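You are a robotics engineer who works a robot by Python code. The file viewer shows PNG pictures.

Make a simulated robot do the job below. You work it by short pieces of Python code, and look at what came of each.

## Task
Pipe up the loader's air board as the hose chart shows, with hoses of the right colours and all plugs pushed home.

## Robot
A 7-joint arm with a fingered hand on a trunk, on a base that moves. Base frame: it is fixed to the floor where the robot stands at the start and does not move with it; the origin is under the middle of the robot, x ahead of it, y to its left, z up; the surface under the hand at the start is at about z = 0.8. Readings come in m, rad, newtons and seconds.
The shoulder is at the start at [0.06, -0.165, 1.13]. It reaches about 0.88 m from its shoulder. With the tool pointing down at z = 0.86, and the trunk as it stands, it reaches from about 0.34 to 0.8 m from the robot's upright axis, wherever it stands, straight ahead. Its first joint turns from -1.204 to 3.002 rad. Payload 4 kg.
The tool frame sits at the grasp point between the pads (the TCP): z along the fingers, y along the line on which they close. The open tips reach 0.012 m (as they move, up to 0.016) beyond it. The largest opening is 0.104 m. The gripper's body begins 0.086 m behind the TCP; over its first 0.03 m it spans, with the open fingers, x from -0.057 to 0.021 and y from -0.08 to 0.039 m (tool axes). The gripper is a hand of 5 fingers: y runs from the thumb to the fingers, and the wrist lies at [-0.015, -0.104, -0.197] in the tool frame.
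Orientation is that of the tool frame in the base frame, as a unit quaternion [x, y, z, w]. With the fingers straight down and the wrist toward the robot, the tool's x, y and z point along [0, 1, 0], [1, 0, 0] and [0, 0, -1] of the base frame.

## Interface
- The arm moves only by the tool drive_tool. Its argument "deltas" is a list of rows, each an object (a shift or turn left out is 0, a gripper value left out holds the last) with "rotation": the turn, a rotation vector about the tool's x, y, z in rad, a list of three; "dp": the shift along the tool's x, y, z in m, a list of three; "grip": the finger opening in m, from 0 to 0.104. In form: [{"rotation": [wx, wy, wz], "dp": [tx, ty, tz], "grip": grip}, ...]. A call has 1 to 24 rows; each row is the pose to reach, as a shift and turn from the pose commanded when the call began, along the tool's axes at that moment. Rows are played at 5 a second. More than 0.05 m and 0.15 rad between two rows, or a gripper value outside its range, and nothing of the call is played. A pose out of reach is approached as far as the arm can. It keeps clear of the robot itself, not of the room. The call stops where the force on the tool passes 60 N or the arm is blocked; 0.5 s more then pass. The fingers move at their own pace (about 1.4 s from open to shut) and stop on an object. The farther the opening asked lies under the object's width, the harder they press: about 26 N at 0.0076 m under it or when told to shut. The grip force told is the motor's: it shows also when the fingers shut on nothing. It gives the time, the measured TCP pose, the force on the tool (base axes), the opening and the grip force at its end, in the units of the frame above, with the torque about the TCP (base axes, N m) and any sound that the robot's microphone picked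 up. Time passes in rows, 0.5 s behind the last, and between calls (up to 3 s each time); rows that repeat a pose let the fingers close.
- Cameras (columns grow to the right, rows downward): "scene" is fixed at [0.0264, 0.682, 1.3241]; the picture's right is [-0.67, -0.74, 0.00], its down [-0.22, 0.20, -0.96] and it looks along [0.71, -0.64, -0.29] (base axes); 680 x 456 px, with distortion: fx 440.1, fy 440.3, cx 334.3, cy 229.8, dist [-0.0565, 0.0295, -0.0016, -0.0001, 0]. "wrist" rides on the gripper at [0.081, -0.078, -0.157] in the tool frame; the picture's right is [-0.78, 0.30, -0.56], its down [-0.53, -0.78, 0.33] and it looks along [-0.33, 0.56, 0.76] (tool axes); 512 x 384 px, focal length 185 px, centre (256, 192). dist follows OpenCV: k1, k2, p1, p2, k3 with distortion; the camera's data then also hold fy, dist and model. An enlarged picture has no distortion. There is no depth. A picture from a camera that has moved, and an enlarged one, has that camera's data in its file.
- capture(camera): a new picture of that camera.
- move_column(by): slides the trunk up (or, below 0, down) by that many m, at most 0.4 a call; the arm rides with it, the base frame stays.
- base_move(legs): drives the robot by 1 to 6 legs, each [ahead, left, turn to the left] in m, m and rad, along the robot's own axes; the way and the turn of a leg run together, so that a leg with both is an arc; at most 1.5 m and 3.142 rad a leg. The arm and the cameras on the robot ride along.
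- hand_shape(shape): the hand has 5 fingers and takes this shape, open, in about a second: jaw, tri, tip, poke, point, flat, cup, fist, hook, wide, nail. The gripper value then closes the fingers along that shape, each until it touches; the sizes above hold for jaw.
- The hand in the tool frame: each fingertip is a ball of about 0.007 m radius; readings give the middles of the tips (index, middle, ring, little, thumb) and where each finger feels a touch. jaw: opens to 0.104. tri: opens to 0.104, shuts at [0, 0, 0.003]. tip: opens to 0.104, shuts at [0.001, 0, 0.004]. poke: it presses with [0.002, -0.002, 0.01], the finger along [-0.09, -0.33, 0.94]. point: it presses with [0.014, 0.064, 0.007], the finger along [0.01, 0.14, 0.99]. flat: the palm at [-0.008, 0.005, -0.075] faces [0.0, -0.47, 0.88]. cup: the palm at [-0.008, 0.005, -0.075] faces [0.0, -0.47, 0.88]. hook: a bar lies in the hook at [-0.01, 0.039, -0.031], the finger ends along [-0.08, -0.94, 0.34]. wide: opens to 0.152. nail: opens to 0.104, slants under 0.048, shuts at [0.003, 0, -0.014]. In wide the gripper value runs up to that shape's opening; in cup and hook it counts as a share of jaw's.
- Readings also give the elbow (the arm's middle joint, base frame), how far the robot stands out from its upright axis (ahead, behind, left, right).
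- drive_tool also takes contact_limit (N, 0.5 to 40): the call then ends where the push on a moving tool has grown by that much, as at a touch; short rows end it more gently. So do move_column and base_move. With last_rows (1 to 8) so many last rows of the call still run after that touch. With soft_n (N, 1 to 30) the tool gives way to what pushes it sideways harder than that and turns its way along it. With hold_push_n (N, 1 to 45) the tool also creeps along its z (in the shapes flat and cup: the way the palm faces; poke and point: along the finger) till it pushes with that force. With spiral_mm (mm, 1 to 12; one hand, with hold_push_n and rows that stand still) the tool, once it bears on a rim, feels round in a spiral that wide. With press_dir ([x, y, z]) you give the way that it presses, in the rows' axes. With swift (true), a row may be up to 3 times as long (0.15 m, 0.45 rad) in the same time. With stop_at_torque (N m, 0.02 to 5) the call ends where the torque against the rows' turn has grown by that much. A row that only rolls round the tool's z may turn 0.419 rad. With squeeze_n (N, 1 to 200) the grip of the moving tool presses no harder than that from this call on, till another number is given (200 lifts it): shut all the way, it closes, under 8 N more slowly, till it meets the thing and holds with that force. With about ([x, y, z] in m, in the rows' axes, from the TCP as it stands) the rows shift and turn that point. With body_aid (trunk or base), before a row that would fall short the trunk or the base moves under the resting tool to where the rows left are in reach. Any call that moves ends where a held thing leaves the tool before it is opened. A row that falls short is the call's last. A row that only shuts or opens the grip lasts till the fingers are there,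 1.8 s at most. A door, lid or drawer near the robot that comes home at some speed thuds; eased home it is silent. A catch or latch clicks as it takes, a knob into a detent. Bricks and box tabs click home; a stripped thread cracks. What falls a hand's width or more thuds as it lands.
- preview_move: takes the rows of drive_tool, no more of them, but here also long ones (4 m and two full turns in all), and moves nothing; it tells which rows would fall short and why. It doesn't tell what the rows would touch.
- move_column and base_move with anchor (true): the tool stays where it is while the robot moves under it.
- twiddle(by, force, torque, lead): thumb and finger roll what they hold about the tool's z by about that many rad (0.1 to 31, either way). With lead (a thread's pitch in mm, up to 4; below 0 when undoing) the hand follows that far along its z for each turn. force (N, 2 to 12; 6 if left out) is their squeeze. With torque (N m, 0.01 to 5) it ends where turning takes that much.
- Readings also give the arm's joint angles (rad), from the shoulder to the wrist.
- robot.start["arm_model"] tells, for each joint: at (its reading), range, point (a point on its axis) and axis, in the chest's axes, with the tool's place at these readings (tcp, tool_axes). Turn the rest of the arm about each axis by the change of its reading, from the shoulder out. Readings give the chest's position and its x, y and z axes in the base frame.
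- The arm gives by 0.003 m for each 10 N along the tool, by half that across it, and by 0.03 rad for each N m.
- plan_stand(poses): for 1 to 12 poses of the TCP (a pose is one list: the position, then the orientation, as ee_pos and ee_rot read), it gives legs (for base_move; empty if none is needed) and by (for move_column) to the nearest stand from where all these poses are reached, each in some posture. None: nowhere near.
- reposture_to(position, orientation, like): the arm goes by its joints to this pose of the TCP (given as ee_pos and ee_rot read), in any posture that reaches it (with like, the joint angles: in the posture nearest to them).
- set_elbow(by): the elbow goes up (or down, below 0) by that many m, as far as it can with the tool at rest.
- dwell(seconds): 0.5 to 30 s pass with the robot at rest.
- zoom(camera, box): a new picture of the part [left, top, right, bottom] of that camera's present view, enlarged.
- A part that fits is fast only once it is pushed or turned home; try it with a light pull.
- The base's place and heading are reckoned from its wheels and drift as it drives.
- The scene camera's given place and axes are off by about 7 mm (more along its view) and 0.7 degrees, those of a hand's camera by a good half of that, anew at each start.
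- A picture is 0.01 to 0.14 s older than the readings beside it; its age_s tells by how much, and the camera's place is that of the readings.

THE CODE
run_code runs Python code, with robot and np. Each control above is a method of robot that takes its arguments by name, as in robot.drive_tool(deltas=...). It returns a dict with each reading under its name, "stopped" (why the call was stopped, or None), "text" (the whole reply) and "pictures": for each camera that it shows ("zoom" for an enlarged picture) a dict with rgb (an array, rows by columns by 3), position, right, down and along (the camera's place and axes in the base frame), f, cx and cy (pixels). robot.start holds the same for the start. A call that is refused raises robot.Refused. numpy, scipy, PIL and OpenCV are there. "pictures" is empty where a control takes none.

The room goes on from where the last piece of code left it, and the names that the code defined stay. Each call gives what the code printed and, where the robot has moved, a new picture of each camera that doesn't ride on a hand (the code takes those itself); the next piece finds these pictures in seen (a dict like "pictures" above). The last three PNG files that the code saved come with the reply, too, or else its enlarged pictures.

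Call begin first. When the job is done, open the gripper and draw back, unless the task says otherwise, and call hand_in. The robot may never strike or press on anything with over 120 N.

Request:
begin()

```text
The code runs in /workdir/runs/start0.
t: 0.0
ee_pos: [0.4854, -0.1952, 1.3471]
ee_rot: [0.707, 0.707, 0.0, 0.001]
ft_force: [-0.6, 0.1, -0.7]
torque: [-0.04, 0.02, -0.01]
gripper_width: 0.1035
grip_force: 0.1
shape: jaw
fingertips: [[0.0059, 0.0587, 0.0035], [-0.0115, 0.0591, 0.0033], [-0.028, 0.0593, 0.0003], [-0.0434, 0.057, -0.0187], [-0.0006, -0.0588, 0.0024]]
joint angles: [2.208, 0.721, -1.117, 1.429, -1.648, 2.012, -2.452]
elbow: [0.271, -0.3754, 1.2966]
trunk travel left (down, up): [-0.625, 0.285]
robot x, y, heading: [-0.0024, -0.0027, -0.001]
stands out: [0.561, 0.24, 0.24, 0.458]
chest position: [0.0025, -0.0037, 1.1292]
chest axes: [[1.0, 0.0, -0.0022], [0.0, 1.0, 0.0028], [0.0022, -0.0028, 1.0]]
at 0 s; pictures: scene
```

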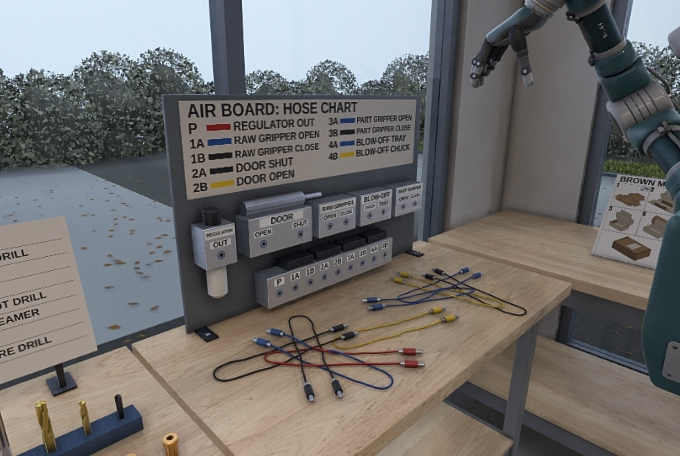

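```python
from PIL import Image
import json
print({k:(v if k not in('pictures',) else None) for k,v in robot.start.items()})
def save(p,name): Image.fromarray(p['rgb']).save(name)
z1=robot.zoom(camera='scene',box=[160,80,440,220]); save(z1['pictures']['zoom'],'a.png')
z2=robot.zoom(camera='scene',box=[180,170,440,320]); save(z2['pictures']['zoom'],'b.png')
w=robot.capture(camera='wrist'); save(w['pictures']['wrist'],'c.png')
print({k:v for k,v in w['pictures']['wrist'].items() if k!='rgb'})
print({k:v for k,v in z1['pictures']['zoom'].items() if k!='rgb'}, z1['pictures']['zoom']['rgb'].shape)
```

```text
{'stopped': None, 'text': 't: 0.0\nee_pos: [0.4854, -0.1952, 1.3471]\nee_rot: [0.707, 0.707, 0.0, 0.001]\nft_force: [-0.6, 0.1, -0.7]\ntorque: [-0.04, 0.02, -0.01]\ngripper_width: 0.1035\ngrip_force: 0.1\nshape: jaw\nfingertips: [[0.0059, 0.0587, 0.0035], [-0.0115, 0.0591, 0.0033], [-0.028, 0.0593, 0.0003], [-0.0434, 0.057, -0.0187], [-0.0006, -0.0588, 0.0024]]\njoint angles: [2.208, 0.721, -1.117, 1.429, -1.648, 2.012, -2.452]\nelbow: [0.271, -0.3754, 1.2966]\ntrunk travel left (down, up): [-0.625, 0.285]\nrobot x, y, heading: [-0.0024, -0.0027, -0.001]\nstands out: [0.561, 0.24, 0.24, 0.458]\nchest position: [0.0025, -0.0037, 1.1292]\nchest axes: [[1.0, 0.0, -0.0022], [0.0, 1.0, 0.0028], [0.0022, -0.0028, 1.0]]', 't': 0.0, 'ee_pos': [0.4854, -0.1952, 1.3471], 'ee_rot': [0.707, 0.707, 0.0, 0.001], 'ft_force': [-0.6, 0.1, -0.7], 'torque': [-0.04, 0.02, -0.01], 'gripper_width': 0.1035, 'grip_force': 0.1, 'shape': 'jaw', 'fingertips': [[0.0059, 0.0587, 0.0035], [-0.0115, 0.0591, 0.0033], [-0.028, 0.0593, 0.0003], [-0.0434, 0.057, -0.0187], [-0.0006, -0.0588, 0.0024]], 'joint angles': [2.208, 0.721, -1.117, 1.429, -1.648, 2.012, -2.452], 'elbow': [0.271, -0.3754, 1.2966],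 'trunk travel left (down, up)': [-0.625, 0.285], 'robot x, y, heading': [-0.0024, -0.0027, -0.001], 'stands out': [0.561, 0.24, 0.24, 0.458], 'chest position': [0.0025, -0.0037, 1.1292], 'chest axes': [[1.0, 0.0, -0.0022], [0.0, 1.0, 0.0028], [0.0022, -0.0028, 1.0]], 'pictures': None, 'arm_model': {'at': [2.20819, 0.71995, -1.11736, 1.42908, -1.64829, 2.01306, -2.45271], 'range': [[-1.15192, 2.96706], [-0.40143, 2.56563], [-2.56563, 2.56563], [0.03491, 2.51327], [-2.86234, 2.86234], [-2.00713, 2.00713], [-3.00197, 3.00197]], 'point': [[0.0575, -0.0919, 0.0003], [0.0575, -0.1619, 0.0005], [0.119, -0.229, 0.0464], [0.2668, -0.3721, 0.1678], [0.3086, -0.3279, 0.2525], [0.3732, -0.2021, 0.4179], [0.4065, -0.2023, 0.3741]], 'axis': [[0.0, -1.0, 0.0028], [0.5969, -0.0022, -0.8023], [0.6032, -0.6581, 0.4506], [-0.7683, -0.3278, 0.5497], [0.2971, 0.578, 0.76], [-0.5058, 0.7704, -0.3882], [0.6048, -0.0043, -0.7964]], 'slides': [False, False, False, False, False, False, False], 'tcp': [0.4784, -0.1881, 0.221], 'tool_axes': [[0.0006, 1.0, -0.0049], [1.0, -0.0006, 0.0037], [0.0037, -0.0049, -1.0]]}}
{'position': array([ 0.4072, -0.1153,  1.5053]), 'right': array([ 0.2956, -0.7765,  0.5564]), 'down': array([-0.7773, -0.5341, -0.3325]), 'along': array([ 0.5555, -0.3342, -0.7615]), 'f': 184.9, 'cx': 256.0, 'cy': 192.0, 'age_s': 0.029}
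{'position': array([0.0264, 0.682 , 1.3241]), 'right': array([-0.6704, -0.742 ,  0.    ]), 'down': array([-0.2162,  0.1953, -0.9566]), 'along': array([ 0.7098, -0.6413, -0.2914]), 'f': 1057.4, 'cx': 423.9, 'cy': 421.3, 'age_s': 0.046} (455, 680, 3)
at 0 s; pictures: a.png, b.png, c.png
```

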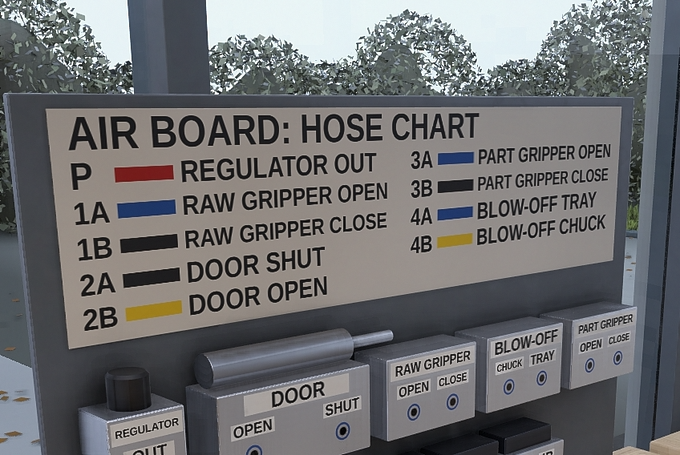

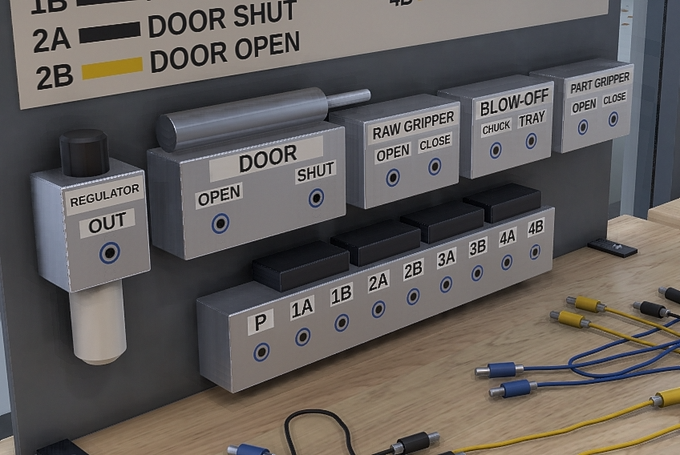

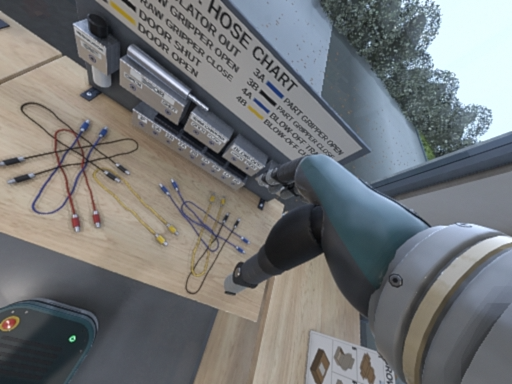

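```python
z1=robot.zoom(camera='scene',box=[200,290,440,420]); save(z1['pictures']['zoom'],'a.png')
z2=robot.zoom(camera='scene',box=[340,240,540,350]); save(z2['pictures']['zoom'],'b.png')
z3=robot.zoom(camera='wrist',box=[0,80,280,300]); save(z3['pictures']['zoom'],'c.png')
print(z3['pictures']['zoom']['rgb'].shape)
```

```text
(384, 512, 3)
at 0 s; pictures: a.png, b.png, c.png
```

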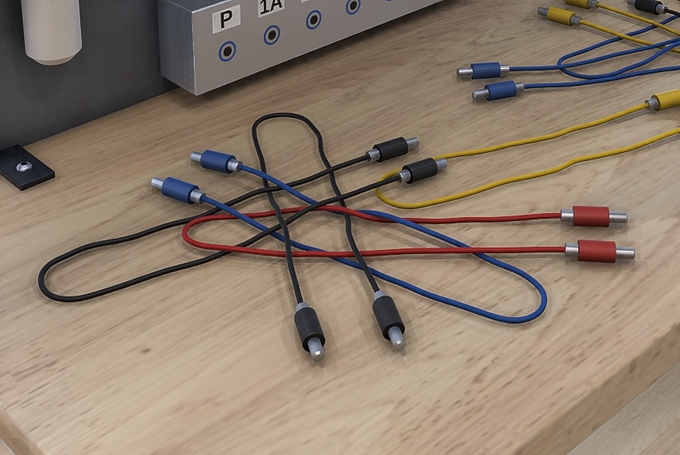

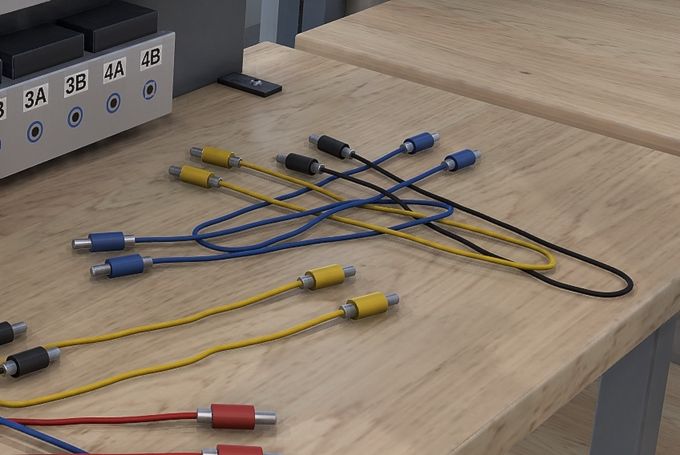

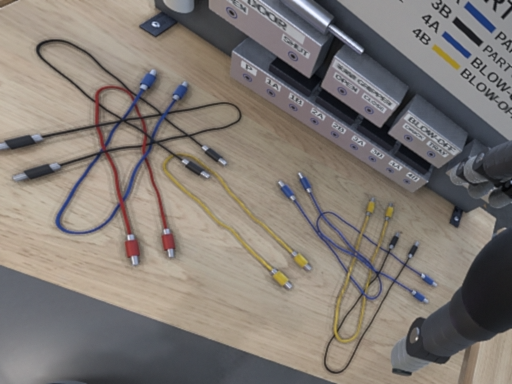

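```python
import cv2
from scipy.spatial.transform import Rotation as Ro
np.set_printoptions(precision=4,suppress=True,linewidth=150)
def ray(p,u,v):
    d=np.array(p['along'])+np.array(p['right'])*(u-p['cx'])/p['f']+np.array(p['down'])*(v-p['cy'])/p.get('fy',p['f'])
    return np.array(p['position']),d/np.linalg.norm(d)
def proj(p,X):
    d=np.array(X)-np.array(p['position']); z=d@np.array(p['along'])
    return np.array([p['cx']+p['f']*(d@np.array(p['right']))/z,p['cy']+p['f']*(d@np.array(p['down']))/z]).T
def tri(obs):
    A=np.zeros((3,3));b=np.zeros(3);rs=[]
    for p,u,v in obs:
        o,d=ray(p,u,v);M=np.eye(3)-np.outer(d,d);A+=M;b+=M@o;rs.append((o,M))
    X=np.linalg.solve(A,b)
    return X,[round(float(np.linalg.norm(M@(X-o))),4) for o,M in rs]
def onz(p,u,v,z):
    o,d=ray(p,u,v);return o+d*(z-o[2])/d[2]
def zoom(cam,box,name=None):
    p=robot.zoom(camera=cam,box=[int(b) for b in box])['pictures']['zoom']
    if name: save(p,name)
    return p
S1=zoom('scene',[180,170,440,320]); S2=z1['pictures']['zoom']; S3=z2['pictures']['zoom']; W1=z3['pictures']['zoom']
print('P',tri([(S1,262,352),(W1,248,77)]))
print('4B',tri([(S1,535,252),(W1,407,182)]))
print('red',tri([(S2,591,216),(W1,168,241)]),tri([(S2,596,251),(W1,132,248)]))
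print('yel',tri([(S3,325,277),(W1,300,260)]),tri([(S3,368,305),(W1,280,278)]))
print('blk',tri([(S2,310,325),(W1,38,172)]),tri([(S2,388,316),(W1,20,142)]))
print('blu',tri([(S3,421,143),(W1,428,279)]),tri([(S3,461,159),(W1,419,296)]))
W2=zoom('wrist',[60,0,280,200],'a.png')
```

```text
P (array([0.8497, 0.114 , 0.8546]), [0.0057, 0.0057])
4B (array([ 0.8546, -0.2841,  0.856 ]), [0.0083, 0.0083])
red (array([0.5128, 0.027 , 0.8127]), [0.0036, 0.0036]) (array([0.4825, 0.0585, 0.8119]), [0.004, 0.004])
yel (array([ 0.5816, -0.1692,  0.8138]), [0.0049, 0.0049]) (array([ 0.5357, -0.1555,  0.8144]), [0.0047, 0.0047])
blk (array([0.5464, 0.2424, 0.7948]), [0.0266, 0.0266]) (array([0.5301, 0.2387, 0.8331]), [0.0156, 0.0156])
blu (array([ 0.6756, -0.4482,  0.8157]), [0.0046, 0.0046]) (array([ 0.6294, -0.4399,  0.8169]), [0.0056, 0.0056])
at 0 s; pictures: a.png
```

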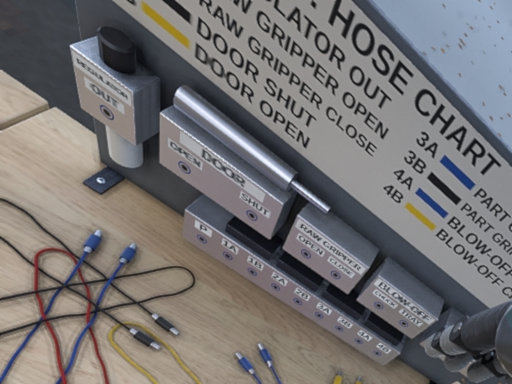

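```python
import time
ims=[]
for sh in ['tri','tip','nail']:
    r=robot.hand_shape(shape=sh); print(sh,'open',r['fingertips'],r['gripper_width'])
    r=robot.drive_tool(deltas=[{'grip':0.02}]); print(sh,'0.02',r['fingertips'],r['gripper_width'])
    a=zoom('scene',[440,0,600,107])['rgb']; b=robot.capture(camera='wrist')['pictures']['wrist']['rgb']
    ims.append(np.hstack([a[:384],b]))
print(r['text']); print(r['pictures'].keys())
Image.fromarray(np.vstack(ims)).save('a.png')
```

```text
tri open [[0.0093, 0.0581, 0.003], [-0.0093, 0.0584, 0.0039], [-0.0247, -0.0072, -0.0505], [-0.0364, -0.0084, -0.0558], [-0.0006, -0.0588, 0.0024]] 0.1021
tri 0.02 [[0.0084, 0.0165, 0.0045], [-0.0084, 0.0169, 0.0042], [-0.0247, -0.0068, -0.0549], [-0.0359, -0.0079, -0.0618], [0.0002, -0.0186, 0.0025]] 0.0185
tip open [[0.0007, 0.0577, 0.0024], [-0.0086, -0.0051, -0.0446], [-0.0247, -0.0068, -0.0549], [-0.0359, -0.0079, -0.0618], [0.0002, -0.0581, 0.0015]] 0.0968
tip 0.02 [[-0.0004, 0.0166, 0.0038], [-0.0089, -0.0031, -0.0467], [-0.0247, -0.0068, -0.0549], [-0.0359, -0.0079, -0.0618], [0.0004, -0.0171, 0.0036]] 0.0178
nail open [[0.0008, 0.0566, 0.0028], [-0.0089, -0.004, -0.0465], [-0.0247, -0.0068, -0.0549], [-0.0359, -0.0079, -0.0618], [0.0002, -0.0586, 0.0018]] 0.1011
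nail 0.02 [[0.0033, 0.0179, -0.0135], [-0.0089, -0.004, -0.0465], [-0.0247, -0.0068, -0.0549], [-0.0373, -0.0078, -0.0621], [0.0034, -0.0171, -0.0154]] 0.0199
t: 9.8
ee_pos: [0.4822, -0.195, 1.3479]
ee_rot: [0.707, 0.707, 0.0, 0.0]
ft_force: [-0.5, -0.2, 0.0]
mean force: [0.12, -0.2, -0.06]
torque: [-0.02, -0.02, -0.02]
gripper_width: 0.0199
grip_force: 0.1
shape: nail
fingertips: [[0.0033, 0.0179, -0.0135], [-0.0089, -0.004, -0.0465], [-0.0247, -0.0068, -0.0549], [-0.0373, -0.0078, -0.0621], [0.0034, -0.0171, -0.0154]]
joint angles: [2.21, 0.719, -1.115, 1.433, -1.644, 2.016, -2.447]
elbow: [0.2687, -0.3763, 1.2959]
joints allow a turn about the tool's z of: [1.396, -0.524]
trunk travel left (down, up): [-0.625, 0.285]
robot x, y, heading: [-0.0024, -0.0027, -0.001]
stands out: [0.543, 0.24, 0.24, 0.458]
chest position: [0.0025, -0.0037, 1.1292]
chest axes: [[1.0, 0.0, -0.0022], [0.0, 1.0, 0.0028], [0.0022, -0.0028, 1.0]]
dict_keys([])
at 10 s; pictures: scene, a.png
```

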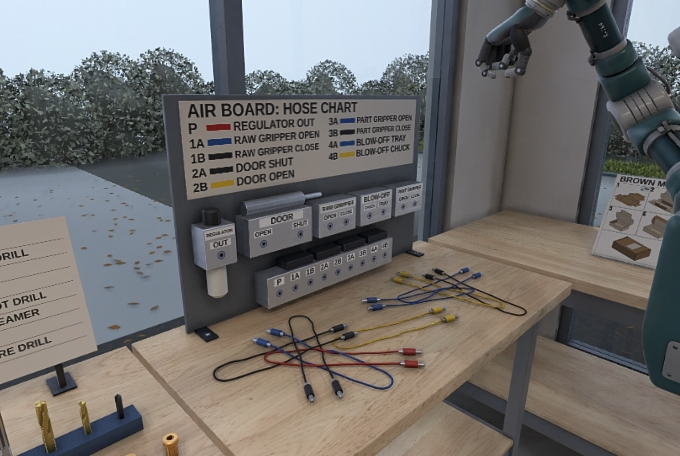

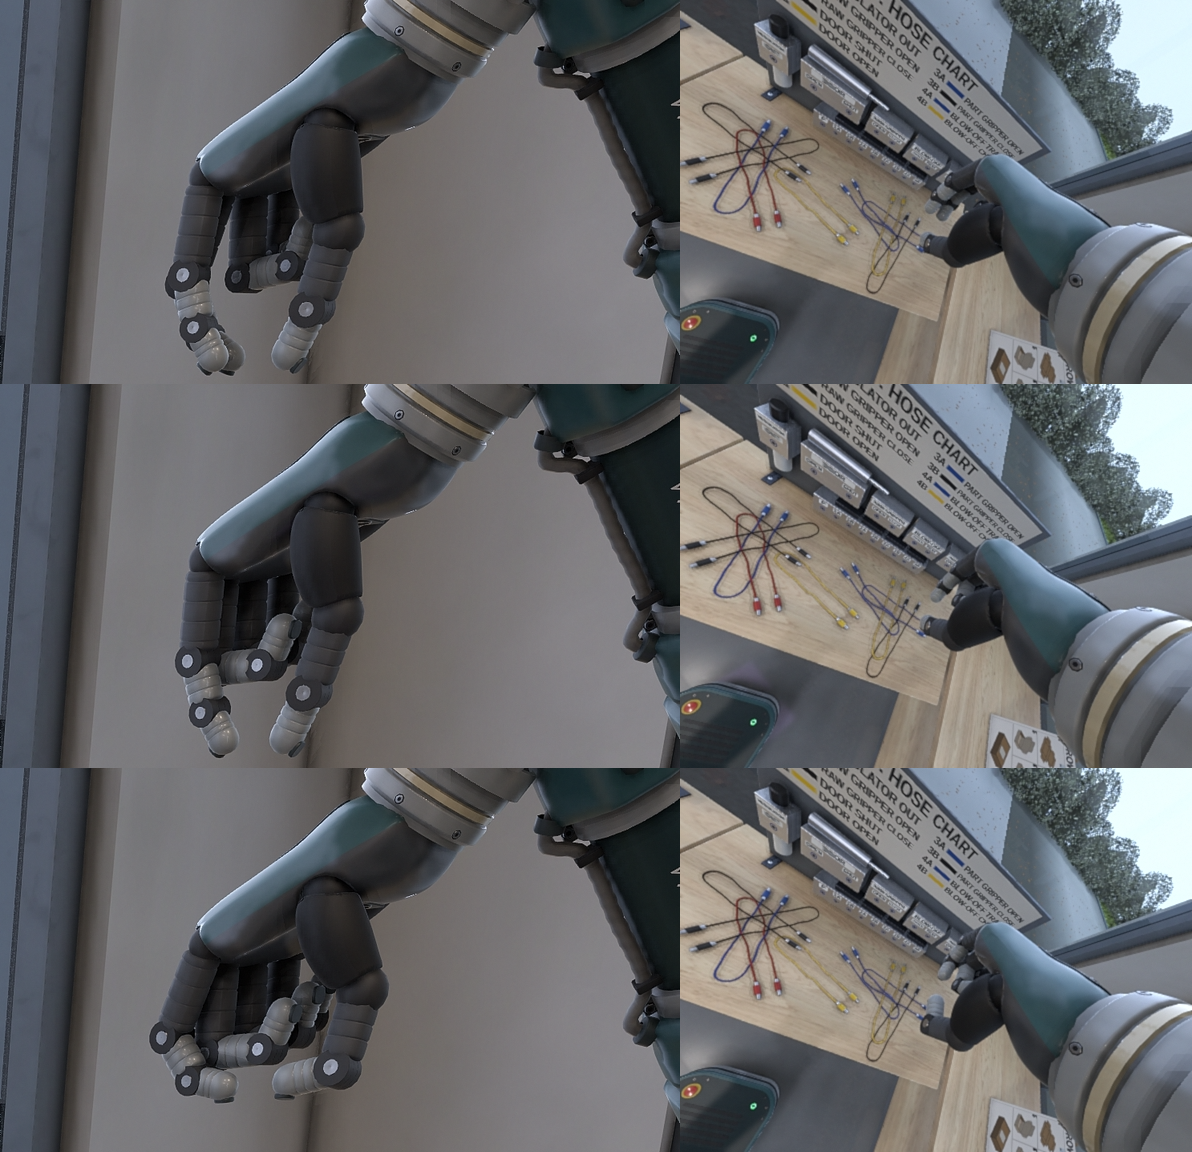

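```python
r=robot.hand_shape(shape='tip')
r=robot.drive_tool(deltas=[{'grip':0.04}])
LAST=r
def upd(r):
    global LAST
    LAST=r; return r
def pose(r=None):
    r=r or LAST
    return np.array(r['ee_pos'],float),Ro.from_quat(r['ee_rot']).as_matrix()
w=robot.capture(camera='wrist'); print(w.keys()); p=w['pictures']['wrist']
P0,R0=pose()
Rc=np.array([p['right'],p['down'],p['along']]).T
RTC=R0.T@Rc; PTC=R0.T@(p['position']-P0); print(RTC,PTC)
def RA(psi,a,roll=0,opt='A'):
    psi,a,roll=np.radians([psi,a,roll])
    pd=np.array([np.cos(psi),np.sin(psi),0]);Z=np.array([0,0,1.])
    z=np.sin(a)*pd-np.cos(a)*Z; x=np.cos(a)*pd+np.sin(a)*Z
    if opt=='B': x=-x
    R=np.array([x,np.cross(z,x),z]).T
    return Ro.from_rotvec(pd*roll).as_matrix()@R
def q(R): return Ro.from_matrix(R).as_quat().tolist()
def row(P0,R0,P,R,grip=None):
    d={'dp':(R0.T@(np.array(P)-P0)).tolist(),'rotation':Ro.from_matrix(R0.T@R).as_rotvec().tolist()}
    if grip is not None: d['grip']=grip
    return d
for opt in 'AB':
  for a in (30,45):
    for P in ([0.82,0.25,0.97],[0.82,0.11,0.855],[0.82,-0.28,0.855],[0.82,-0.42,0.97]):
        print(opt,a,P,robot.plan_stand(poses=[P+q(RA(0,a,0,opt))])['text'].replace('\n',' | '))
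print(robot.preview_move(deltas=[row(P0,R0,[0.65,-0.1,1.0],RA(0,40))])['text'])
print(robot.preview_move(deltas=[row(P0,R0,[0.65,-0.1,1.0],RA(0,40,0,'B'))])['text'])
```

```text
dict_keys(['stopped', 'text', 'taken', 'pictures'])
[[-0.7769 -0.5339 -0.3336]
 [ 0.2966 -0.7778  0.5541]
 [-0.5554  0.3315  0.7627]] [ 0.0819 -0.0783 -0.158 ]
A 30 [0.82, 0.25, 0.97] legs: [[0.15, 0.375, 0.0]] | by: 0.0
A 30 [0.82, 0.11, 0.855] legs: [[0.15, 0.15, 0.0], [0.0, 0.0, 0.262]] | by: 0.0
A 30 [0.82, -0.28, 0.855] legs: [[0.15, 0.0, 0.0]] | by: 0.0
A 30 [0.82, -0.42, 0.97] legs: [[0.15, 0.0, 0.0]] | by: 0.0
A 45 [0.82, 0.25, 0.97] legs: [[0.15, 0.3, 0.0]] | by: 0.0
A 45 [0.82, 0.11, 0.855] legs: [[0.15, 0.15, 0.0]] | by: -0.1
A 45 [0.82, -0.28, 0.855] legs: [[0.15, 0.0, 0.0]] | by: 0.0
A 45 [0.82, -0.42, 0.97] legs: [[0.15, 0.0, 0.0]] | by: 0.0
B 30 [0.82, 0.25, 0.97] legs: [[0.15, 0.075, 0.0], [0.0, 0.0, 0.262]] | by: 0.0
B 30 [0.82, 0.11, 0.855] legs: [[0.15, 0.075, 0.0]] | by: -0.1
B 30 [0.82, -0.28, 0.855] legs: [[0.15, -0.15, 0.0]] | by: -0.1
B 30 [0.82, -0.42, 0.97] legs: [[0.15, -0.3, 0.0]] | by: 0.0
B 45 [0.82, 0.25, 0.97] legs: [[0.15, 0.15, 0.0]] | by: 0.0
B 45 [0.82, 0.11, 0.855] legs: [[0.15, 0.0, 0.0]] | by: 0.0
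B 45 [0.82, -0.28, 0.855] legs: [[0.15, -0.075, 0.0]] | by: 0.0
B 45 [0.82, -0.42, 0.97] legs: [[0.15, -0.15, 0.0]] | by: 0.0
every row is in reach
fingertips at the last pose, as now bent (base frame): [[0.654, -0.125, 0.998], [0.614, -0.095, 1.031], [0.596, -0.092, 1.027], [0.584, -0.091, 1.025], [0.653, -0.07, 0.998]]
would fall short: row 1 (row 1: joint 7 at its end (1 is at the shoulder); short by 0.21 m and 0.89 rad; another posture of the arm reaches the last pose; with body_aid the robot looks for a place from which the rows are in reach)
fingertips at the last pose, as now bent (base frame): [[0.654, -0.073, 0.998], [0.628, -0.103, 1.042], [0.635, -0.106, 1.059], [0.639, -0.107, 1.071], [0.653, -0.128, 0.998]]
at 13 s; pictures: scene
```

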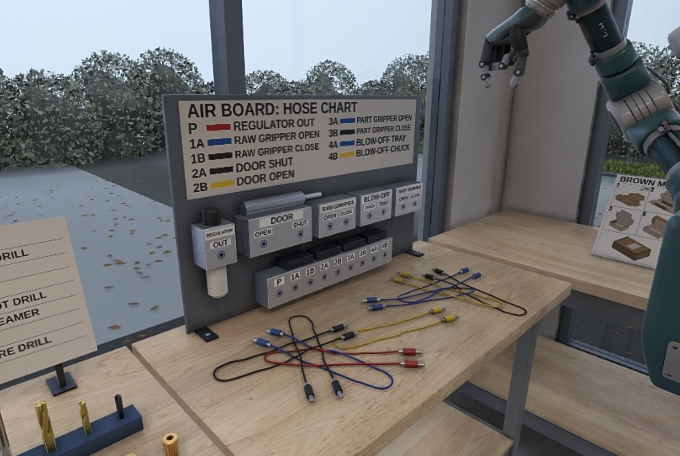

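```python
def path_rows(P0,R0,way,grip=None,ds=0.03,dr=0.12):
    rows=[];Pa,Ra=P0,R0
    for P,R in way:
        P=np.array(P,float); rv=Ro.from_matrix(Ra.T@R).as_rotvec()
        n=max(1,int(np.ceil(max(np.linalg.norm(P-Pa)/ds,np.linalg.norm(rv)/dr))))
        for i in range(1,n+1):
            rows.append((Pa+(P-Pa)*i/n,Ra@Ro.from_rotvec(rv*i/n).as_matrix()))
        Pa,Ra=P,R
    return rows
def brief(r):
    print('t',r['t'],'pos',r['ee_pos'],'F',r.get('mean force',r['ft_force']),'T',r['torque'],'w',r['gripper_width'],'gf',r['grip_force'],'q',r['joint angles'],'STOP' if r['stopped'] else '',r['stopped'] or '')
    known=('t:','ee_pos','ee_rot','ft_force','mean force','torque','gripper_width','grip_force','shape','fingertips','joint angles','elbow','trunk travel','robot x','stands out','chest','joints allow','pictures')
    for l in r['text'].split('\n'):
        if not l.startswith(known): print('   >',l)
def go(way,grip=None,ds=0.03,dr=0.12,quiet=False,**kw):
    P0,R0=pose()
    pts=path_rows(P0,R0,way,ds=ds,dr=dr)
    while pts:
        P0,R0=pose()
        ch,pts=pts[:24],pts[24:]
        r=upd(robot.drive_tool(deltas=[row(P0,R0,P,R,grip) for P,R in ch],**kw))
        if r['stopped']: break
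        if np.linalg.norm(pose()[0]-ch[-1][0])>0.012: print('SHORT',pose()[0],ch[-1][0]); break
    if not quiet or r['stopped']: brief(r)
    return r
def prev(way):
    P0,R0=pose()
    return robot.preview_move(deltas=[row(P0,R0,P,R) for P,R in way])['text'].split('\n')[0]
def cap(name=None):
    p=robot.capture(camera='wrist')['pictures']['wrist']
    if name: save(p,name)
    return p
go([([0.65,-0.1,1.05],RA(0,40))])
print(LAST['text'])
cap('a.png'); zoom('scene',[330,60,630,260],'b.png')
```

```text
t 16.7 pos [0.6504, -0.1007, 1.0518] F [0.3, -1.1, -0.3] T [0.05, 0.02, -0.01] w 0.0396 gf 0.0 q [1.957, 0.38, -1.901, 1.62, -2.042, 1.791, -0.199]  
t: 16.7
ee_pos: [0.6504, -0.1007, 1.0518]
ee_rot: [0.94, 0.002, 0.342, 0.0]
ft_force: [0.3, -1.1, -0.3]
torque: [0.05, 0.02, -0.01]
gripper_width: 0.0396
grip_force: 0.0
shape: tip
fingertips: [[0.0004, 0.027, 0.0053], [-0.0089, -0.004, -0.0465], [-0.0247, -0.0068, -0.0549], [-0.0365, -0.008, -0.0623], [0.0002, -0.0275, 0.0031]]
joint angles: [1.957, 0.38, -1.901, 1.62, -2.042, 1.791, -0.199]
elbow: [0.3636, -0.2725, 1.2488]
joints allow a turn about the tool's z of: [3.665, -2.618]
trunk travel left (down, up): [-0.625, 0.285]
robot x, y, heading: [-0.0024, -0.0027, -0.001]
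stands out: [0.664, 0.24, 0.24, 0.348]
chest position: [0.0026, -0.0022, 1.1305]
chest axes: [[1.0, 0.0, -0.003], [0.0, 1.0, 0.0017], [0.003, -0.0017, 1.0]]
at 17 s; pictures: scene, a.png, b.png
```

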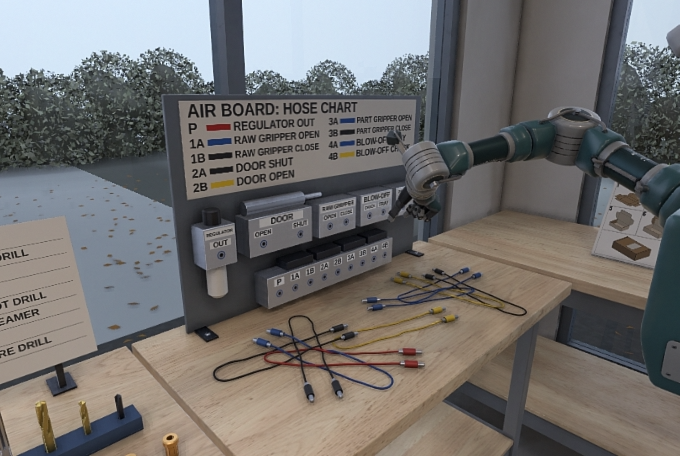

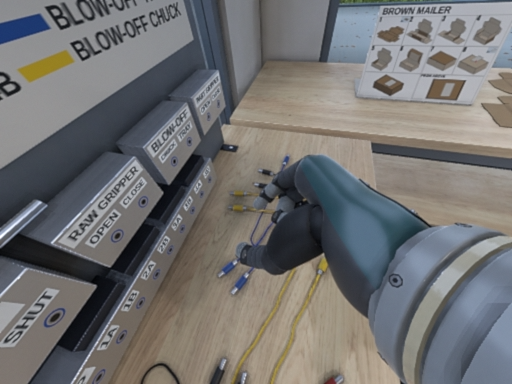

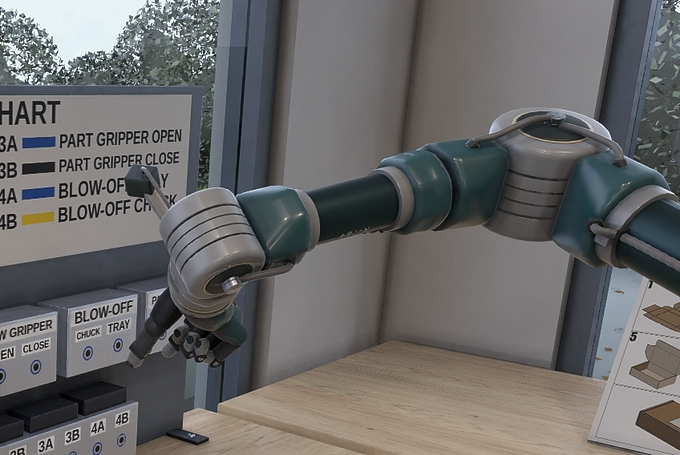

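```python
AM=robot.start['arm_model']
Q0=np.array(AM['at']);LIM=np.array(AM['range']);PT=np.array(AM['point']);AX=np.array(AM['axis']);AX/=np.linalg.norm(AX,axis=1)[:,None]
TA=np.array(AM['tool_axes']).T; u_,s_,v_=np.linalg.svd(TA); TA=u_@v_
def fk(qq,full=False):
    R=np.eye(3);t=np.zeros(3);ax=[];pt=[]
    for i in range(7):
        ax.append(R@AX[i]);pt.append(R@PT[i]+t)
        Ri=Ro.from_rotvec(AX[i]*(qq[i]-Q0[i])).as_matrix(); ti=PT[i]-Ri@PT[i]
        t=R@ti+t;R=R@Ri
    P=R@np.array(AM['tcp'])+t
    if full: return P,R@TA,np.array(ax),np.array(pt)
    return P,R@TA
def chest(r=None):
    r=r or LAST
    return np.array(r['chest position']),np.array(r['chest axes']).T
c,C=chest();P,R=fk(LAST['joint angles']);print(c+C@P,pose()[0],Ro.from_matrix((C@R).T@pose()[1]).as_rotvec())
RTC=np.array([[-0.7769,-0.5339,-0.3336],[0.2966,-0.7778,0.5541],[-0.5554,0.3315,0.7627]]);u_,s_,v_=np.linalg.svd(RTC);RTC=u_@v_
PTC=np.array([0.081,-0.078,-0.157])
def campose(cp,tg,roll):
    a=np.array(tg,float)-cp;a/=np.linalg.norm(a)
    rt=np.cross(a,[0,0,1.]);rt/=np.linalg.norm(rt);dn=np.cross(a,rt)
    Rc=np.array([rt,dn,a]).T@Ro.from_rotvec([0,0,np.radians(roll)]).as_matrix()
    R=Rc@RTC.T
    return np.array(cp)-R@PTC,R
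for cp,tg in [([0.52,0.15,1.12],[0.85,0.12,0.92]),([0.52,-0.1,1.12],[0.85,-0.1,0.92]),([0.52,-0.3,1.12],[0.85,-0.3,0.92])]:
    for roll in (-90,-60,-30,0,30):
        P,R=campose(np.array(cp),tg,roll)
        print(cp,roll,P,P+R@[-0.015,-0.104,-0.197],prev([(P,R)])[:120])
```

```text
[ 0.647  -0.0972  1.0521] [ 0.6504 -0.1007  1.0518] [ 0.003  -0.0005 -0.0002]
[0.52, 0.15, 1.12] -90 [0.6783 0.1008 1.0209] [0.5496 0.0888 1.2029] every row is in reach
[0.52, 0.15, 1.12] -60 [0.6699 0.1068 1.0062] [0.5251 0.0542 1.1678] every row is in reach
[0.52, 0.15, 1.12] -30 [0.6648 0.1204 0.9957] [0.4964 0.0454 1.1216] every row is in reach
[0.52, 0.15, 1.12] 0 [0.6643 0.138  0.9922] [0.471  0.065  1.0768] every row is in reach
[0.52, 0.15, 1.12] 30 [0.6685 0.1549 0.9966] [0.4558 0.1076 1.0454] every row is in reach
[0.52, -0.1, 1.12] -90 [ 0.6819 -0.1346  1.0206] [ 0.5552 -0.1582  1.2029] would fall short: row 1 (row 1: joint 7 at its end (1 is at the shoulder); short by 0.002 m and 0.087 rad; another postu
[0.52, -0.1, 1.12] -60 [ 0.673  -0.1294  1.0059] [ 0.5339 -0.195   1.1678] every row is in reach
[0.52, -0.1, 1.12] -30 [ 0.6666 -0.1163  0.9954] [ 0.5059 -0.2063  1.1217] every row is in reach
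[0.52, -0.1, 1.12] 0 [ 0.6645 -0.0989  0.9919] [ 0.4788 -0.1891  1.0769] every row is in reach
[0.52, -0.1, 1.12] 30 [ 0.6672 -0.0817  0.9964] [ 0.4598 -0.148   1.0455] would fall short: row 1 (row 1: joint 3, 5 at its end (1 is at the shoulder); short by 0.011 m and 0.175 rad; another po
[0.52, -0.3, 1.12] -90 [ 0.6819 -0.3346  1.0206] [ 0.5552 -0.3582  1.2029] would fall short: row 1 (row 1: joint 7 at its end (1 is at the shoulder); short by 0.038 m and 0.419 rad; another postu
[0.52, -0.3, 1.12] -60 [ 0.673  -0.3294  1.0059] [ 0.5339 -0.395   1.1678] would fall short: row 1 (row 1: joint 7 at its end (1 is at the shoulder); short by 0.022 m and 0.192 rad; another postu
[0.52, -0.3, 1.12] -30 [ 0.6666 -0.3163  0.9954] [ 0.5059 -0.4063  1.1217] every row is in reach
[0.52, -0.3, 1.12] 0 [ 0.6645 -0.2989  0.9919] [ 0.4788 -0.3891  1.0769] every row is in reach
[0.52, -0.3, 1.12] 30 [ 0.6672 -0.2817  0.9964] [ 0.4598 -0.348   1.0455] every row is in reach
at 17 s; pictures: scene
```

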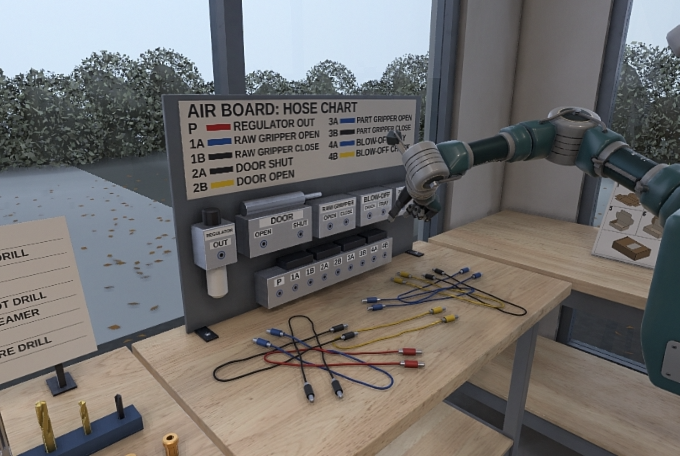

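```python
P,R=campose(np.array([0.52,-0.05,1.12]),[0.85,-0.2,0.92],0)
print(prev([(P,R)]))
go([(P,R)])
V1=cap('a.png')
Z1=zoom('wrist',[20,100,260,280],'b.png')
SA=zoom('scene',[190,190,330,283],'c.png')
```

```text
every row is in reach
t 18.8 pos [0.6575, -0.1088, 0.9973] F [0.1, -0.6, 0.1] T [0.0, -0.05, -0.03] w 0.0396 gf 0.0 q [1.972, 0.661, -2.253, 1.991, -2.866, 1.237, -0.41]
at 19 s; pictures: scene, a.png, b.png, c.png
```

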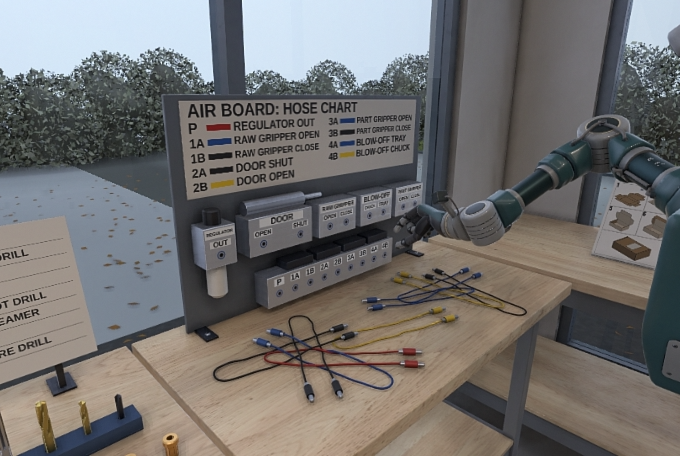

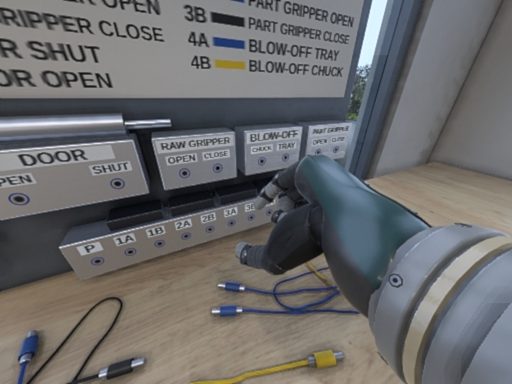

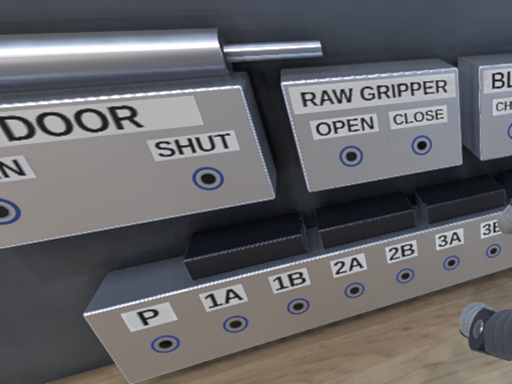

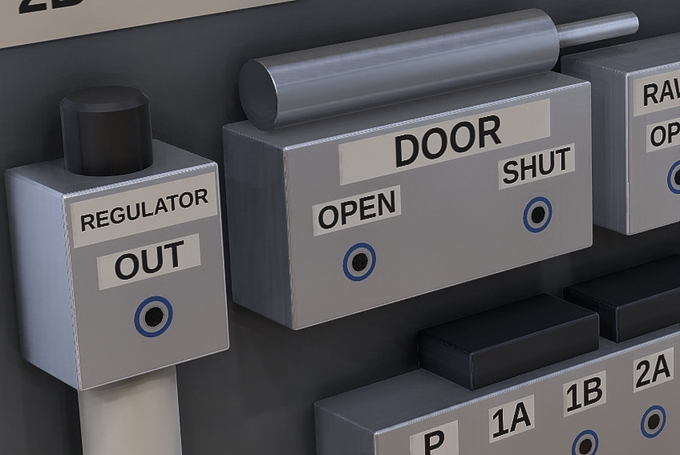

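```python
def onx(p,u,v,x):
    o,d=ray(p,u,v);return o+d*(x-o[0])/d[0]
pix={'P':(97,261),'1A':(130,252),'1B':(160,244),'2A':(186,236),'2B':(210,229),'3A':(231,223),'3B':(251,217),'DO':(19,199),'DS':(118,184),'RO':(185,173),'RC':(218,168),'BC':(262,161),'BT':(286,158),'PO':(319,152),'PC':(338,150)}
PORT={k:onx(V1,*v,0.85) for k,v in pix.items()}
PORT['4A']=PORT['3B']+(PORT['3B']-PORT['3A']);PORT['4B']=PORT['4A']+(PORT['3B']-PORT['3A'])
PORT['RG']=onx(SA,153,316,0.85)
for k,v in PORT.items(): print(k,v)
print(onx(SA,359,262,0.85),onx(SA,538,214,0.85))
def ringfit(p,X,rad=0.0085,tol=0.02):
    im=p['rgb'].astype(float); uv=proj(p,X); s=p['f']/((np.array(X)-p['position'])@np.array(p['along']))
    bl=im[...,2]-0.5*(im[...,0]+im[...,1]); bl=cv2.GaussianBlur(bl,(0,0),0.8)
    m=((bl>22)&(im[...,2]>1.35*im[...,0])).astype(np.uint8)
    cs,h=cv2.findContours(m,cv2.RETR_CCOMP,cv2.CHAIN_APPROX_NONE); best=None
    for i,c_ in enumerate(cs):
        if h[0][i][3]!=-1 or h[0][i][2]==-1 or len(c_)<20: continue
        e=cv2.fitEllipse(c_); d=np.linalg.norm(np.array(e[0])-uv)
        if not(0.6<max(e[1])/(2*rad*s)<1.8) or d>tol*s: continue
        if abs(cv2.contourArea(c_)/(np.pi*e[1][0]*e[1][1]/4)-1)>0.04: continue
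        if best is None or d<best[0]: best=(d,np.array(e[0])+0.5,max(e[1])/s)
    return best
def wzoom(p0,X,half=43,name=None):
    u,v=proj(p0,X); hh=half*0.75
    u=np.clip(u,half,512-half);v=np.clip(v,hh,384-hh)
    return zoom('wrist',[round(u-half),round(v-hh),round(u+half),round(v+hh)],name)
def inview(p0,X,m=12):
    u,v=proj(p0,X); return m<u<512-m and m<v<384-m and (np.array(X)-p0['position'])@np.array(p0['along'])>0
OBS=[]
def survey(tag):
    p0=cap(); got=[]; done=set()
    for k,X in PORT.items():
        if k in done or not inview(p0,X): continue
        p=wzoom(p0,X,64)
        for k2,X2 in PORT.items():
            if k2 in done or not inview(p,X2,40 if k2!=k else 0): continue
            b=ringfit(p,X2); done.add(k2)
            if b is not None:
                OBS.append((tag,k2,{a:p[a] for a in p if a!='rgb'},b[1])); got.append((k2,round(b[0],1),round(b[2],4)))
    print(tag,got)
t0=time.time();survey(0);print(time.time()-t0)
```

```text
P [0.85   0.1163 0.8497]
1A [0.85   0.0653 0.8496]
1B [0.85   0.0136 0.8491]
2A [ 0.85   -0.0364  0.8513]
2B [ 0.85   -0.0868  0.8525]
3A [ 0.85   -0.1348  0.8532]
3B [ 0.85   -0.1846  0.8549]
DO [0.85   0.1559 0.989 ]
DS [0.85   0.0426 0.9886]
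RO [ 0.85   -0.0585  0.9897]
RC [ 0.85   -0.1181  0.9896]
BC [ 0.85   -0.2112  0.9901]
BT [ 0.85   -0.2701  0.9885]
PO [ 0.85   -0.3623  0.9908]
PC [ 0.85   -0.4235  0.9884]
4A [ 0.85   -0.2343  0.8565]
4B [ 0.85   -0.284   0.8582]
RG [0.85   0.2669 0.9966]
[0.85   0.1582 0.9973] [0.85   0.0499 0.9986]
0 [('P', np.float64(1.8), np.float64(0.0246)), ('1A', np.float64(1.3), np.float64(0.0228)), ('1B', np.float64(2.5), np.float64(0.0213)), ('2A', np.float64(0.2), np.float64(0.0202)), ('2B', np.float64(1.1), np.float64(0.0193)), ('3A', np.float64(1.9), np.float64(0.0187)), ('3B', np.float64(2.1), np.float64(0.0183)), ('4A', np.float64(3.8), np.float64(0.0181)), ('DO', np.float64(0.7), np.float64(0.0292)), ('DS', np.float64(2.9), np.float64(0.0235)), ('RO', np.float64(2.1), np.float64(0.0198)), ('RC', np.float64(1.9), np.float64(0.0186)), ('BC', np.float64(1.2), np.float64(0.0187)), ('BT', np.float64(3.2), np.float64(0.0189)), ('PC', np.float64(8.4), np.float64(0.0193))]
5.2999420166015625
at 19 s; pictures: 078_zoom.png, 079_zoom.png, 080_zoom.png
```

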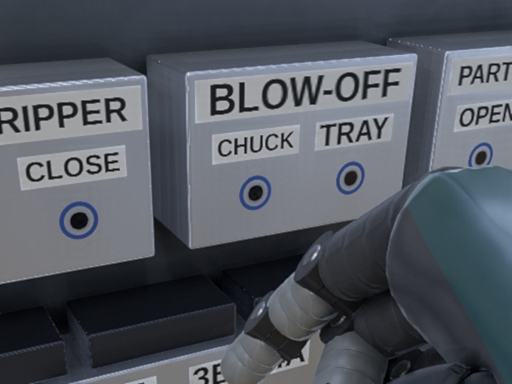

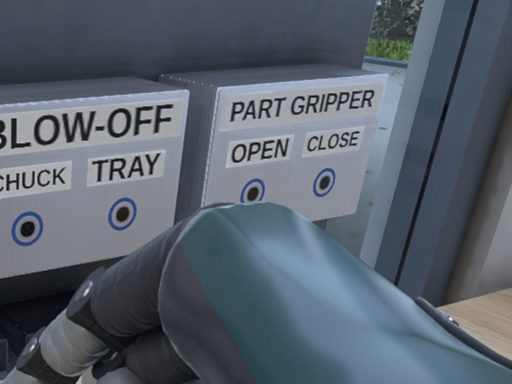

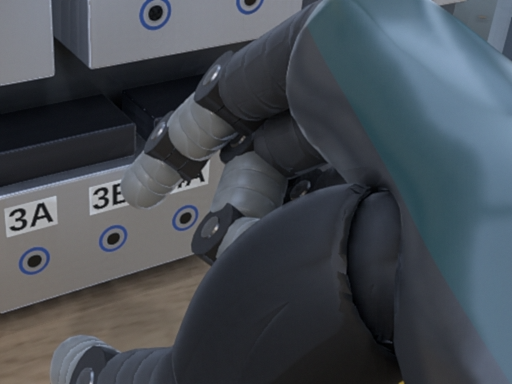

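```python
views=[campose(np.array([0.54,-0.28,1.10]),[0.85,-0.48,0.92],0),
campose(np.array([0.54,-0.28,1.15]),[0.85,-0.30,0.92],-30),
campose(np.array([0.54,-0.05,1.12]),[0.85,0.0,0.92],-55),
campose(np.array([0.52,0.16,1.10]),[0.85,0.1,0.92],-10),
(np.array([0.64,0.08,1.0]),RA(0,45)),
(np.array([0.70,-0.08,0.95]),RA(0,45)),
(np.array([0.70,-0.25,0.97]),RA(20,35)),
(np.array([0.62,-0.15,1.0]),RA(50,30))]
for i,(P,R) in enumerate(views):
    t=prev([(P,R)]); print(i,P,t[:150])
    if not t.startswith('every'): continue
    r=go([(P,R)])
    if r['stopped']: break
    upd(robot.dwell(seconds=0.5))
    survey(i+1)
cap('a.png')
```

```text
0 [ 0.6713 -0.3634  0.9856] would fall short: row 1 (row 1: joint 3, 5 at its end (1 is at the shoulder); short by 0.203 m and 0.122 rad; another posture of the arm reaches the l
1 [ 0.6732 -0.305   1.0124] would fall short: row 1 (row 1: joint 3, 5 at its end (1 is at the shoulder); short by 0.178 m and 0.716 rad; another posture of the arm reaches the l
2 [ 0.6916 -0.0536  1.0004] would fall short: row 1 (row 1: joint 3, 5 at its end (1 is at the shoulder); short by 0.054 m and 1.152 rad; another posture of the arm reaches the l
3 [0.6679 0.1281 0.9799] every row is in reach
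t 20.8 pos [0.669, 0.1283, 0.9807] F [-0.5, 0.6, 0.1] T [0.01, -0.02, 0.01] w 0.0396 gf 0.0 q [1.885, 0.15, -2.129, 1.663, -2.721, 1.112, -0.581]  
4 [('P', np.float64(7.5), np.float64(0.0186)), ('DO', np.float64(9.1), np.float64(0.019)), ('RC', np.float64(4.0), np.float64(0.0204)), ('BC', np.float64(6.3), np.float64(0.0211)), ('BT', np.float64(6.4), np.float64(0.0216)), ('PO', np.float64(12.3), np.float64(0.0221)), ('PC', np.float64(16.1), np.float64(0.0225)), ('RG', np.float64(21.8), np.float64(0.0209))]
4 [0.64 0.08 1.  ] every row is in reach
t 24.5 pos [0.6372, 0.08, 0.9993] F [0.2, 0.0, 0.3] T [0.01, -0.02, -0.03] w 0.0396 gf 0.0 q [1.689, -0.07, -1.723, 1.299, -2.251, 1.97, -0.077]  
5 [('P', np.float64(19.0), np.float64(0.0208)), ('1A', np.float64(14.4), np.float64(0.0195)), ('1B', np.float64(9.7), np.float64(0.0188)), ('2A', np.float64(7.5), np.float64(0.0183)), ('2B', np.float64(4.6), np.float64(0.0183)), ('DS', np.float64(15.2), np.float64(0.0186)), ('3A', np.float64(4.8), np.float64(0.0183)), ('RO', np.float64(7.4), np.float64(0.0193)), ('DO', np.float64(35.5), np.float64(0.0247)), ('RC', np.float64(4.7), np.float64(0.0201)), ('BC', np.float64(1.9), np.float64(0.0207))]
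5 [ 0.7  -0.08  0.95] every row is in reach
t 27.3 pos [0.7008, -0.0796, 0.9498] F [0.9, -0.4, -0.7] T [0.01, -0.03, 0.01] w 0.0396 gf 0.1 q [1.702, 0.271, -1.923, 1.421, -2.297, 1.684, -0.101]  
6 [('1A', np.float64(24.6), np.float64(0.0272)), ('1B', np.float64(15.8), np.float64(0.0235)), ('2A', np.float64(14.8), np.float64(0.0209)), ('2B', np.float64(10.8), np.float64(0.0194)), ('3A', np.float64(11.6), np.float64(0.0185)), ('3B', np.float64(8.0), np.float64(0.0183)), ('RO', np.float64(18.6), np.float64(0.0202)), ('RC', np.float64(13.8), np.float64(0.0189)), ('BC', np.float64(9.1), np.float64(0.0201)), ('BT', np.float64(8.3), np.float64(0.0209)), ('PO', np.float64(1.4), np.float64(0.0217)), ('PC', np.float64(5.5), np.float64(0.0224)), ('4A', np.float64(4.6), np.float64(0.0184))]
6 [ 0.7  -0.25  0.97] every row is in reach
t 29.4 pos [0.7027, -0.249, 0.9679] F [0.0, 0.6, 0.1] T [-0.02, 0.02, 0.04] w 0.0396 gf 0.0 q [1.862, 0.784, -2.007, 1.613, -2.262, 1.237, -0.691]  
7 [('2A', np.float64(5.1), np.float64(0.03)), ('2B', np.float64(6.4), np.float64(0.0259)), ('3A', np.float64(12.8), np.float64(0.0228)), ('3B', np.float64(11.4), np.float64(0.0206)), ('4A', np.float64(8.4), np.float64(0.0191)), ('RC', np.float64(9.2), np.float64(0.0291)), ('BC', np.float64(14.1), np.float64(0.0201)), ('BT', np.float64(15.6), np.float64(0.0185)), ('PO', np.float64(9.5), np.float64(0.0195)), ('PC', np.float64(11.9), np.float64(0.0205))]
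7 [ 0.62 -0.15  1.  ] every row is in reach
t 31.3 pos [0.6196, -0.1499, 1.0001] F [0.3, -0.2, -0.9] T [0.01, -0.02, 0.01] w 0.0396 gf 0.2 q [1.983, 0.887, -1.977, 1.941, -2.159, 1.119, -1.019]  
8 [('P', np.float64(6.6), np.float64(0.0263)), ('1A', np.float64(5.3), np.float64(0.0241)), ('1B', np.float64(2.3), np.float64(0.0222)), ('2A', np.float64(4.4), np.float64(0.0207)), ('2B', np.float64(4.2), np.float64(0.0196)), ('3A', np.float64(6.5), np.float64(0.0188)), ('3B', np.float64(5.9), np.float64(0.0183)), ('4A', np.float64(5.3), np.float64(0.0181)), ('DS', np.float64(4.1), np.float64(0.0278)), ('RO', np.float64(5.1), np.float64(0.0221)), ('RC', np.float64(4.7), np.float64(0.0195)), ('BC', np.float64(5.7), np.float64(0.0189)), ('BT', np.float64(5.4), np.float64(0.0198)), ('PO', np.float64(3.1), np.float64(0.0211)), ('PC', np.float64(3.1), np.float64(0.0221))]
at 32 s; pictures: scene, a.png
```

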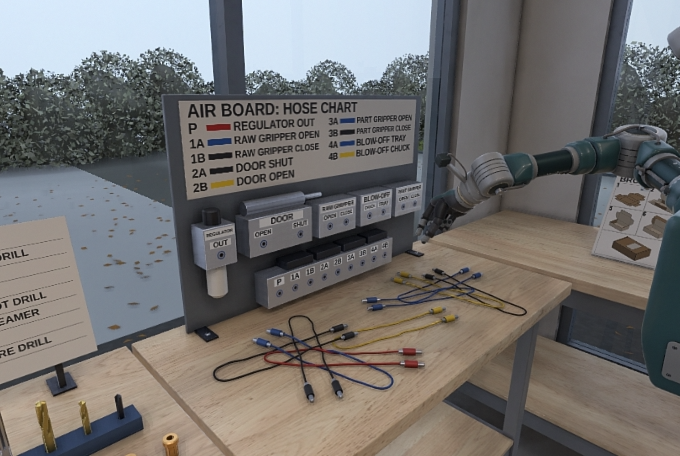

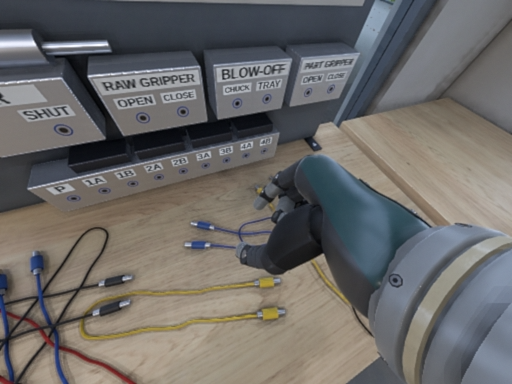

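```python
from scipy.optimize import least_squares
def corr(p,x):
    Rc=np.array([p['right'],p['down'],p['along']]).T
    R2=Rc@Ro.from_rotvec(x[3:6]).as_matrix()
    o=dict(p);o['position']=np.array(p['position'])+Rc@x[:3];o['right'],o['down'],o['along']=R2.T
    return o
keys=[k for k in PORT if k!='4B']; tags=sorted({o[0] for o in OBS})
def res(x):
    X={k:x[6+3*i:9+3*i] for i,k in enumerate(keys)}; o0=6+3*len(keys); out=[]
    for tag,k,p,uv in OBS:
        if k not in X: continue
        e=x[o0+6*tags.index(tag):o0+6*tags.index(tag)+6]
        pc=corr(p,x[:6]+e); out+=list((proj(pc,X[k])-uv)/p['f']/0.0006)
    out+=list(x[:3]/0.004)+list(x[3:6]/0.007)
    E=x[o0:].reshape(-1,6); out+=list((E[:,:3]/0.0004).ravel())+list((E[:,3:]/0.001).ravel())
    out+=list((X['RG'][0]-X['DO'][0])/0.002*np.ones(1))
    return np.array(out)
x0=np.r_[np.zeros(6),np.concatenate([PORT[k] for k in keys]),np.zeros(6*len(tags))]
s=least_squares(res,x0,x_scale=0.001,loss='soft_l1'); x=s.x
cov=np.linalg.inv(s.jac.T@s.jac); sd=np.sqrt(np.diag(cov))
print('cam',x[:6],sd[:6],np.sqrt(np.mean(s.fun**2)))
for i,k in enumerate(keys): print(k,x[6+3*i:9+3*i],sd[6+3*i:9+3*i])
print(x[6+3*len(keys):].reshape(-1,6))
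```

```text
cam [-0.0006  0.0031 -0.0023  0.0054  0.0059 -0.0041] [0.0006 0.001  0.0015 0.0014 0.0014 0.0017] 0.3549196126102181
P [0.8416 0.111  0.8522] [0.001  0.0007 0.0016]
1A [0.8428 0.0611 0.8521] [0.001  0.0006 0.0016]
1B [0.8439 0.0112 0.8521] [0.0009 0.0006 0.0017]
2A [ 0.845  -0.0387  0.8522] [0.0009 0.0006 0.0017]
2B [ 0.8463 -0.0885  0.8521] [0.0009 0.0007 0.0017]
3A [ 0.8475 -0.1384  0.8521] [0.0009 0.0007 0.0018]
3B [ 0.8487 -0.1883  0.852 ] [0.0009 0.0007 0.0018]
DO [0.8407 0.1509 0.9898] [0.0011 0.0007 0.0016]
DS [0.8432 0.0411 0.9898] [0.0009 0.0007 0.0016]
RO [ 0.8456 -0.0587  0.9898] [0.0008 0.0007 0.0016]
RC [ 0.8469 -0.1185  0.9898] [0.0008 0.0007 0.0017]
BC [ 0.8492 -0.2132  0.9897] [0.0009 0.0008 0.0018]
BT [ 0.8505 -0.273   0.9897] [0.001  0.0009 0.0018]
PO [ 0.8526 -0.3675  0.9897] [0.0011 0.0011 0.0019]
PC [ 0.8539 -0.4271  0.9898] [0.0012 0.0014 0.002 ]
4A [ 0.8498 -0.2381  0.8521] [0.001  0.0008 0.0019]
RG [0.8407 0.2615 0.989 ] [0.0023 0.0011 0.0017]
[[ 0.0008 -0.0004 -0.0006  0.0001  0.0004  0.0003]
 [ 0.0001  0.      0.     -0.0001 -0.0001 -0.0001]
 [-0.     -0.      0.0001 -0.0003  0.0001  0.0011]
 [-0.0003  0.0002 -0.0001  0.0002 -0.0005 -0.0005]
 [ 0.0002  0.0002  0.0007 -0.0002  0.0003  0.0002]
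 [-0.0006 -0.     -0.      0.0005 -0.0001 -0.0013]]
at 32 s; pictures: none, as the robot has not moved
```

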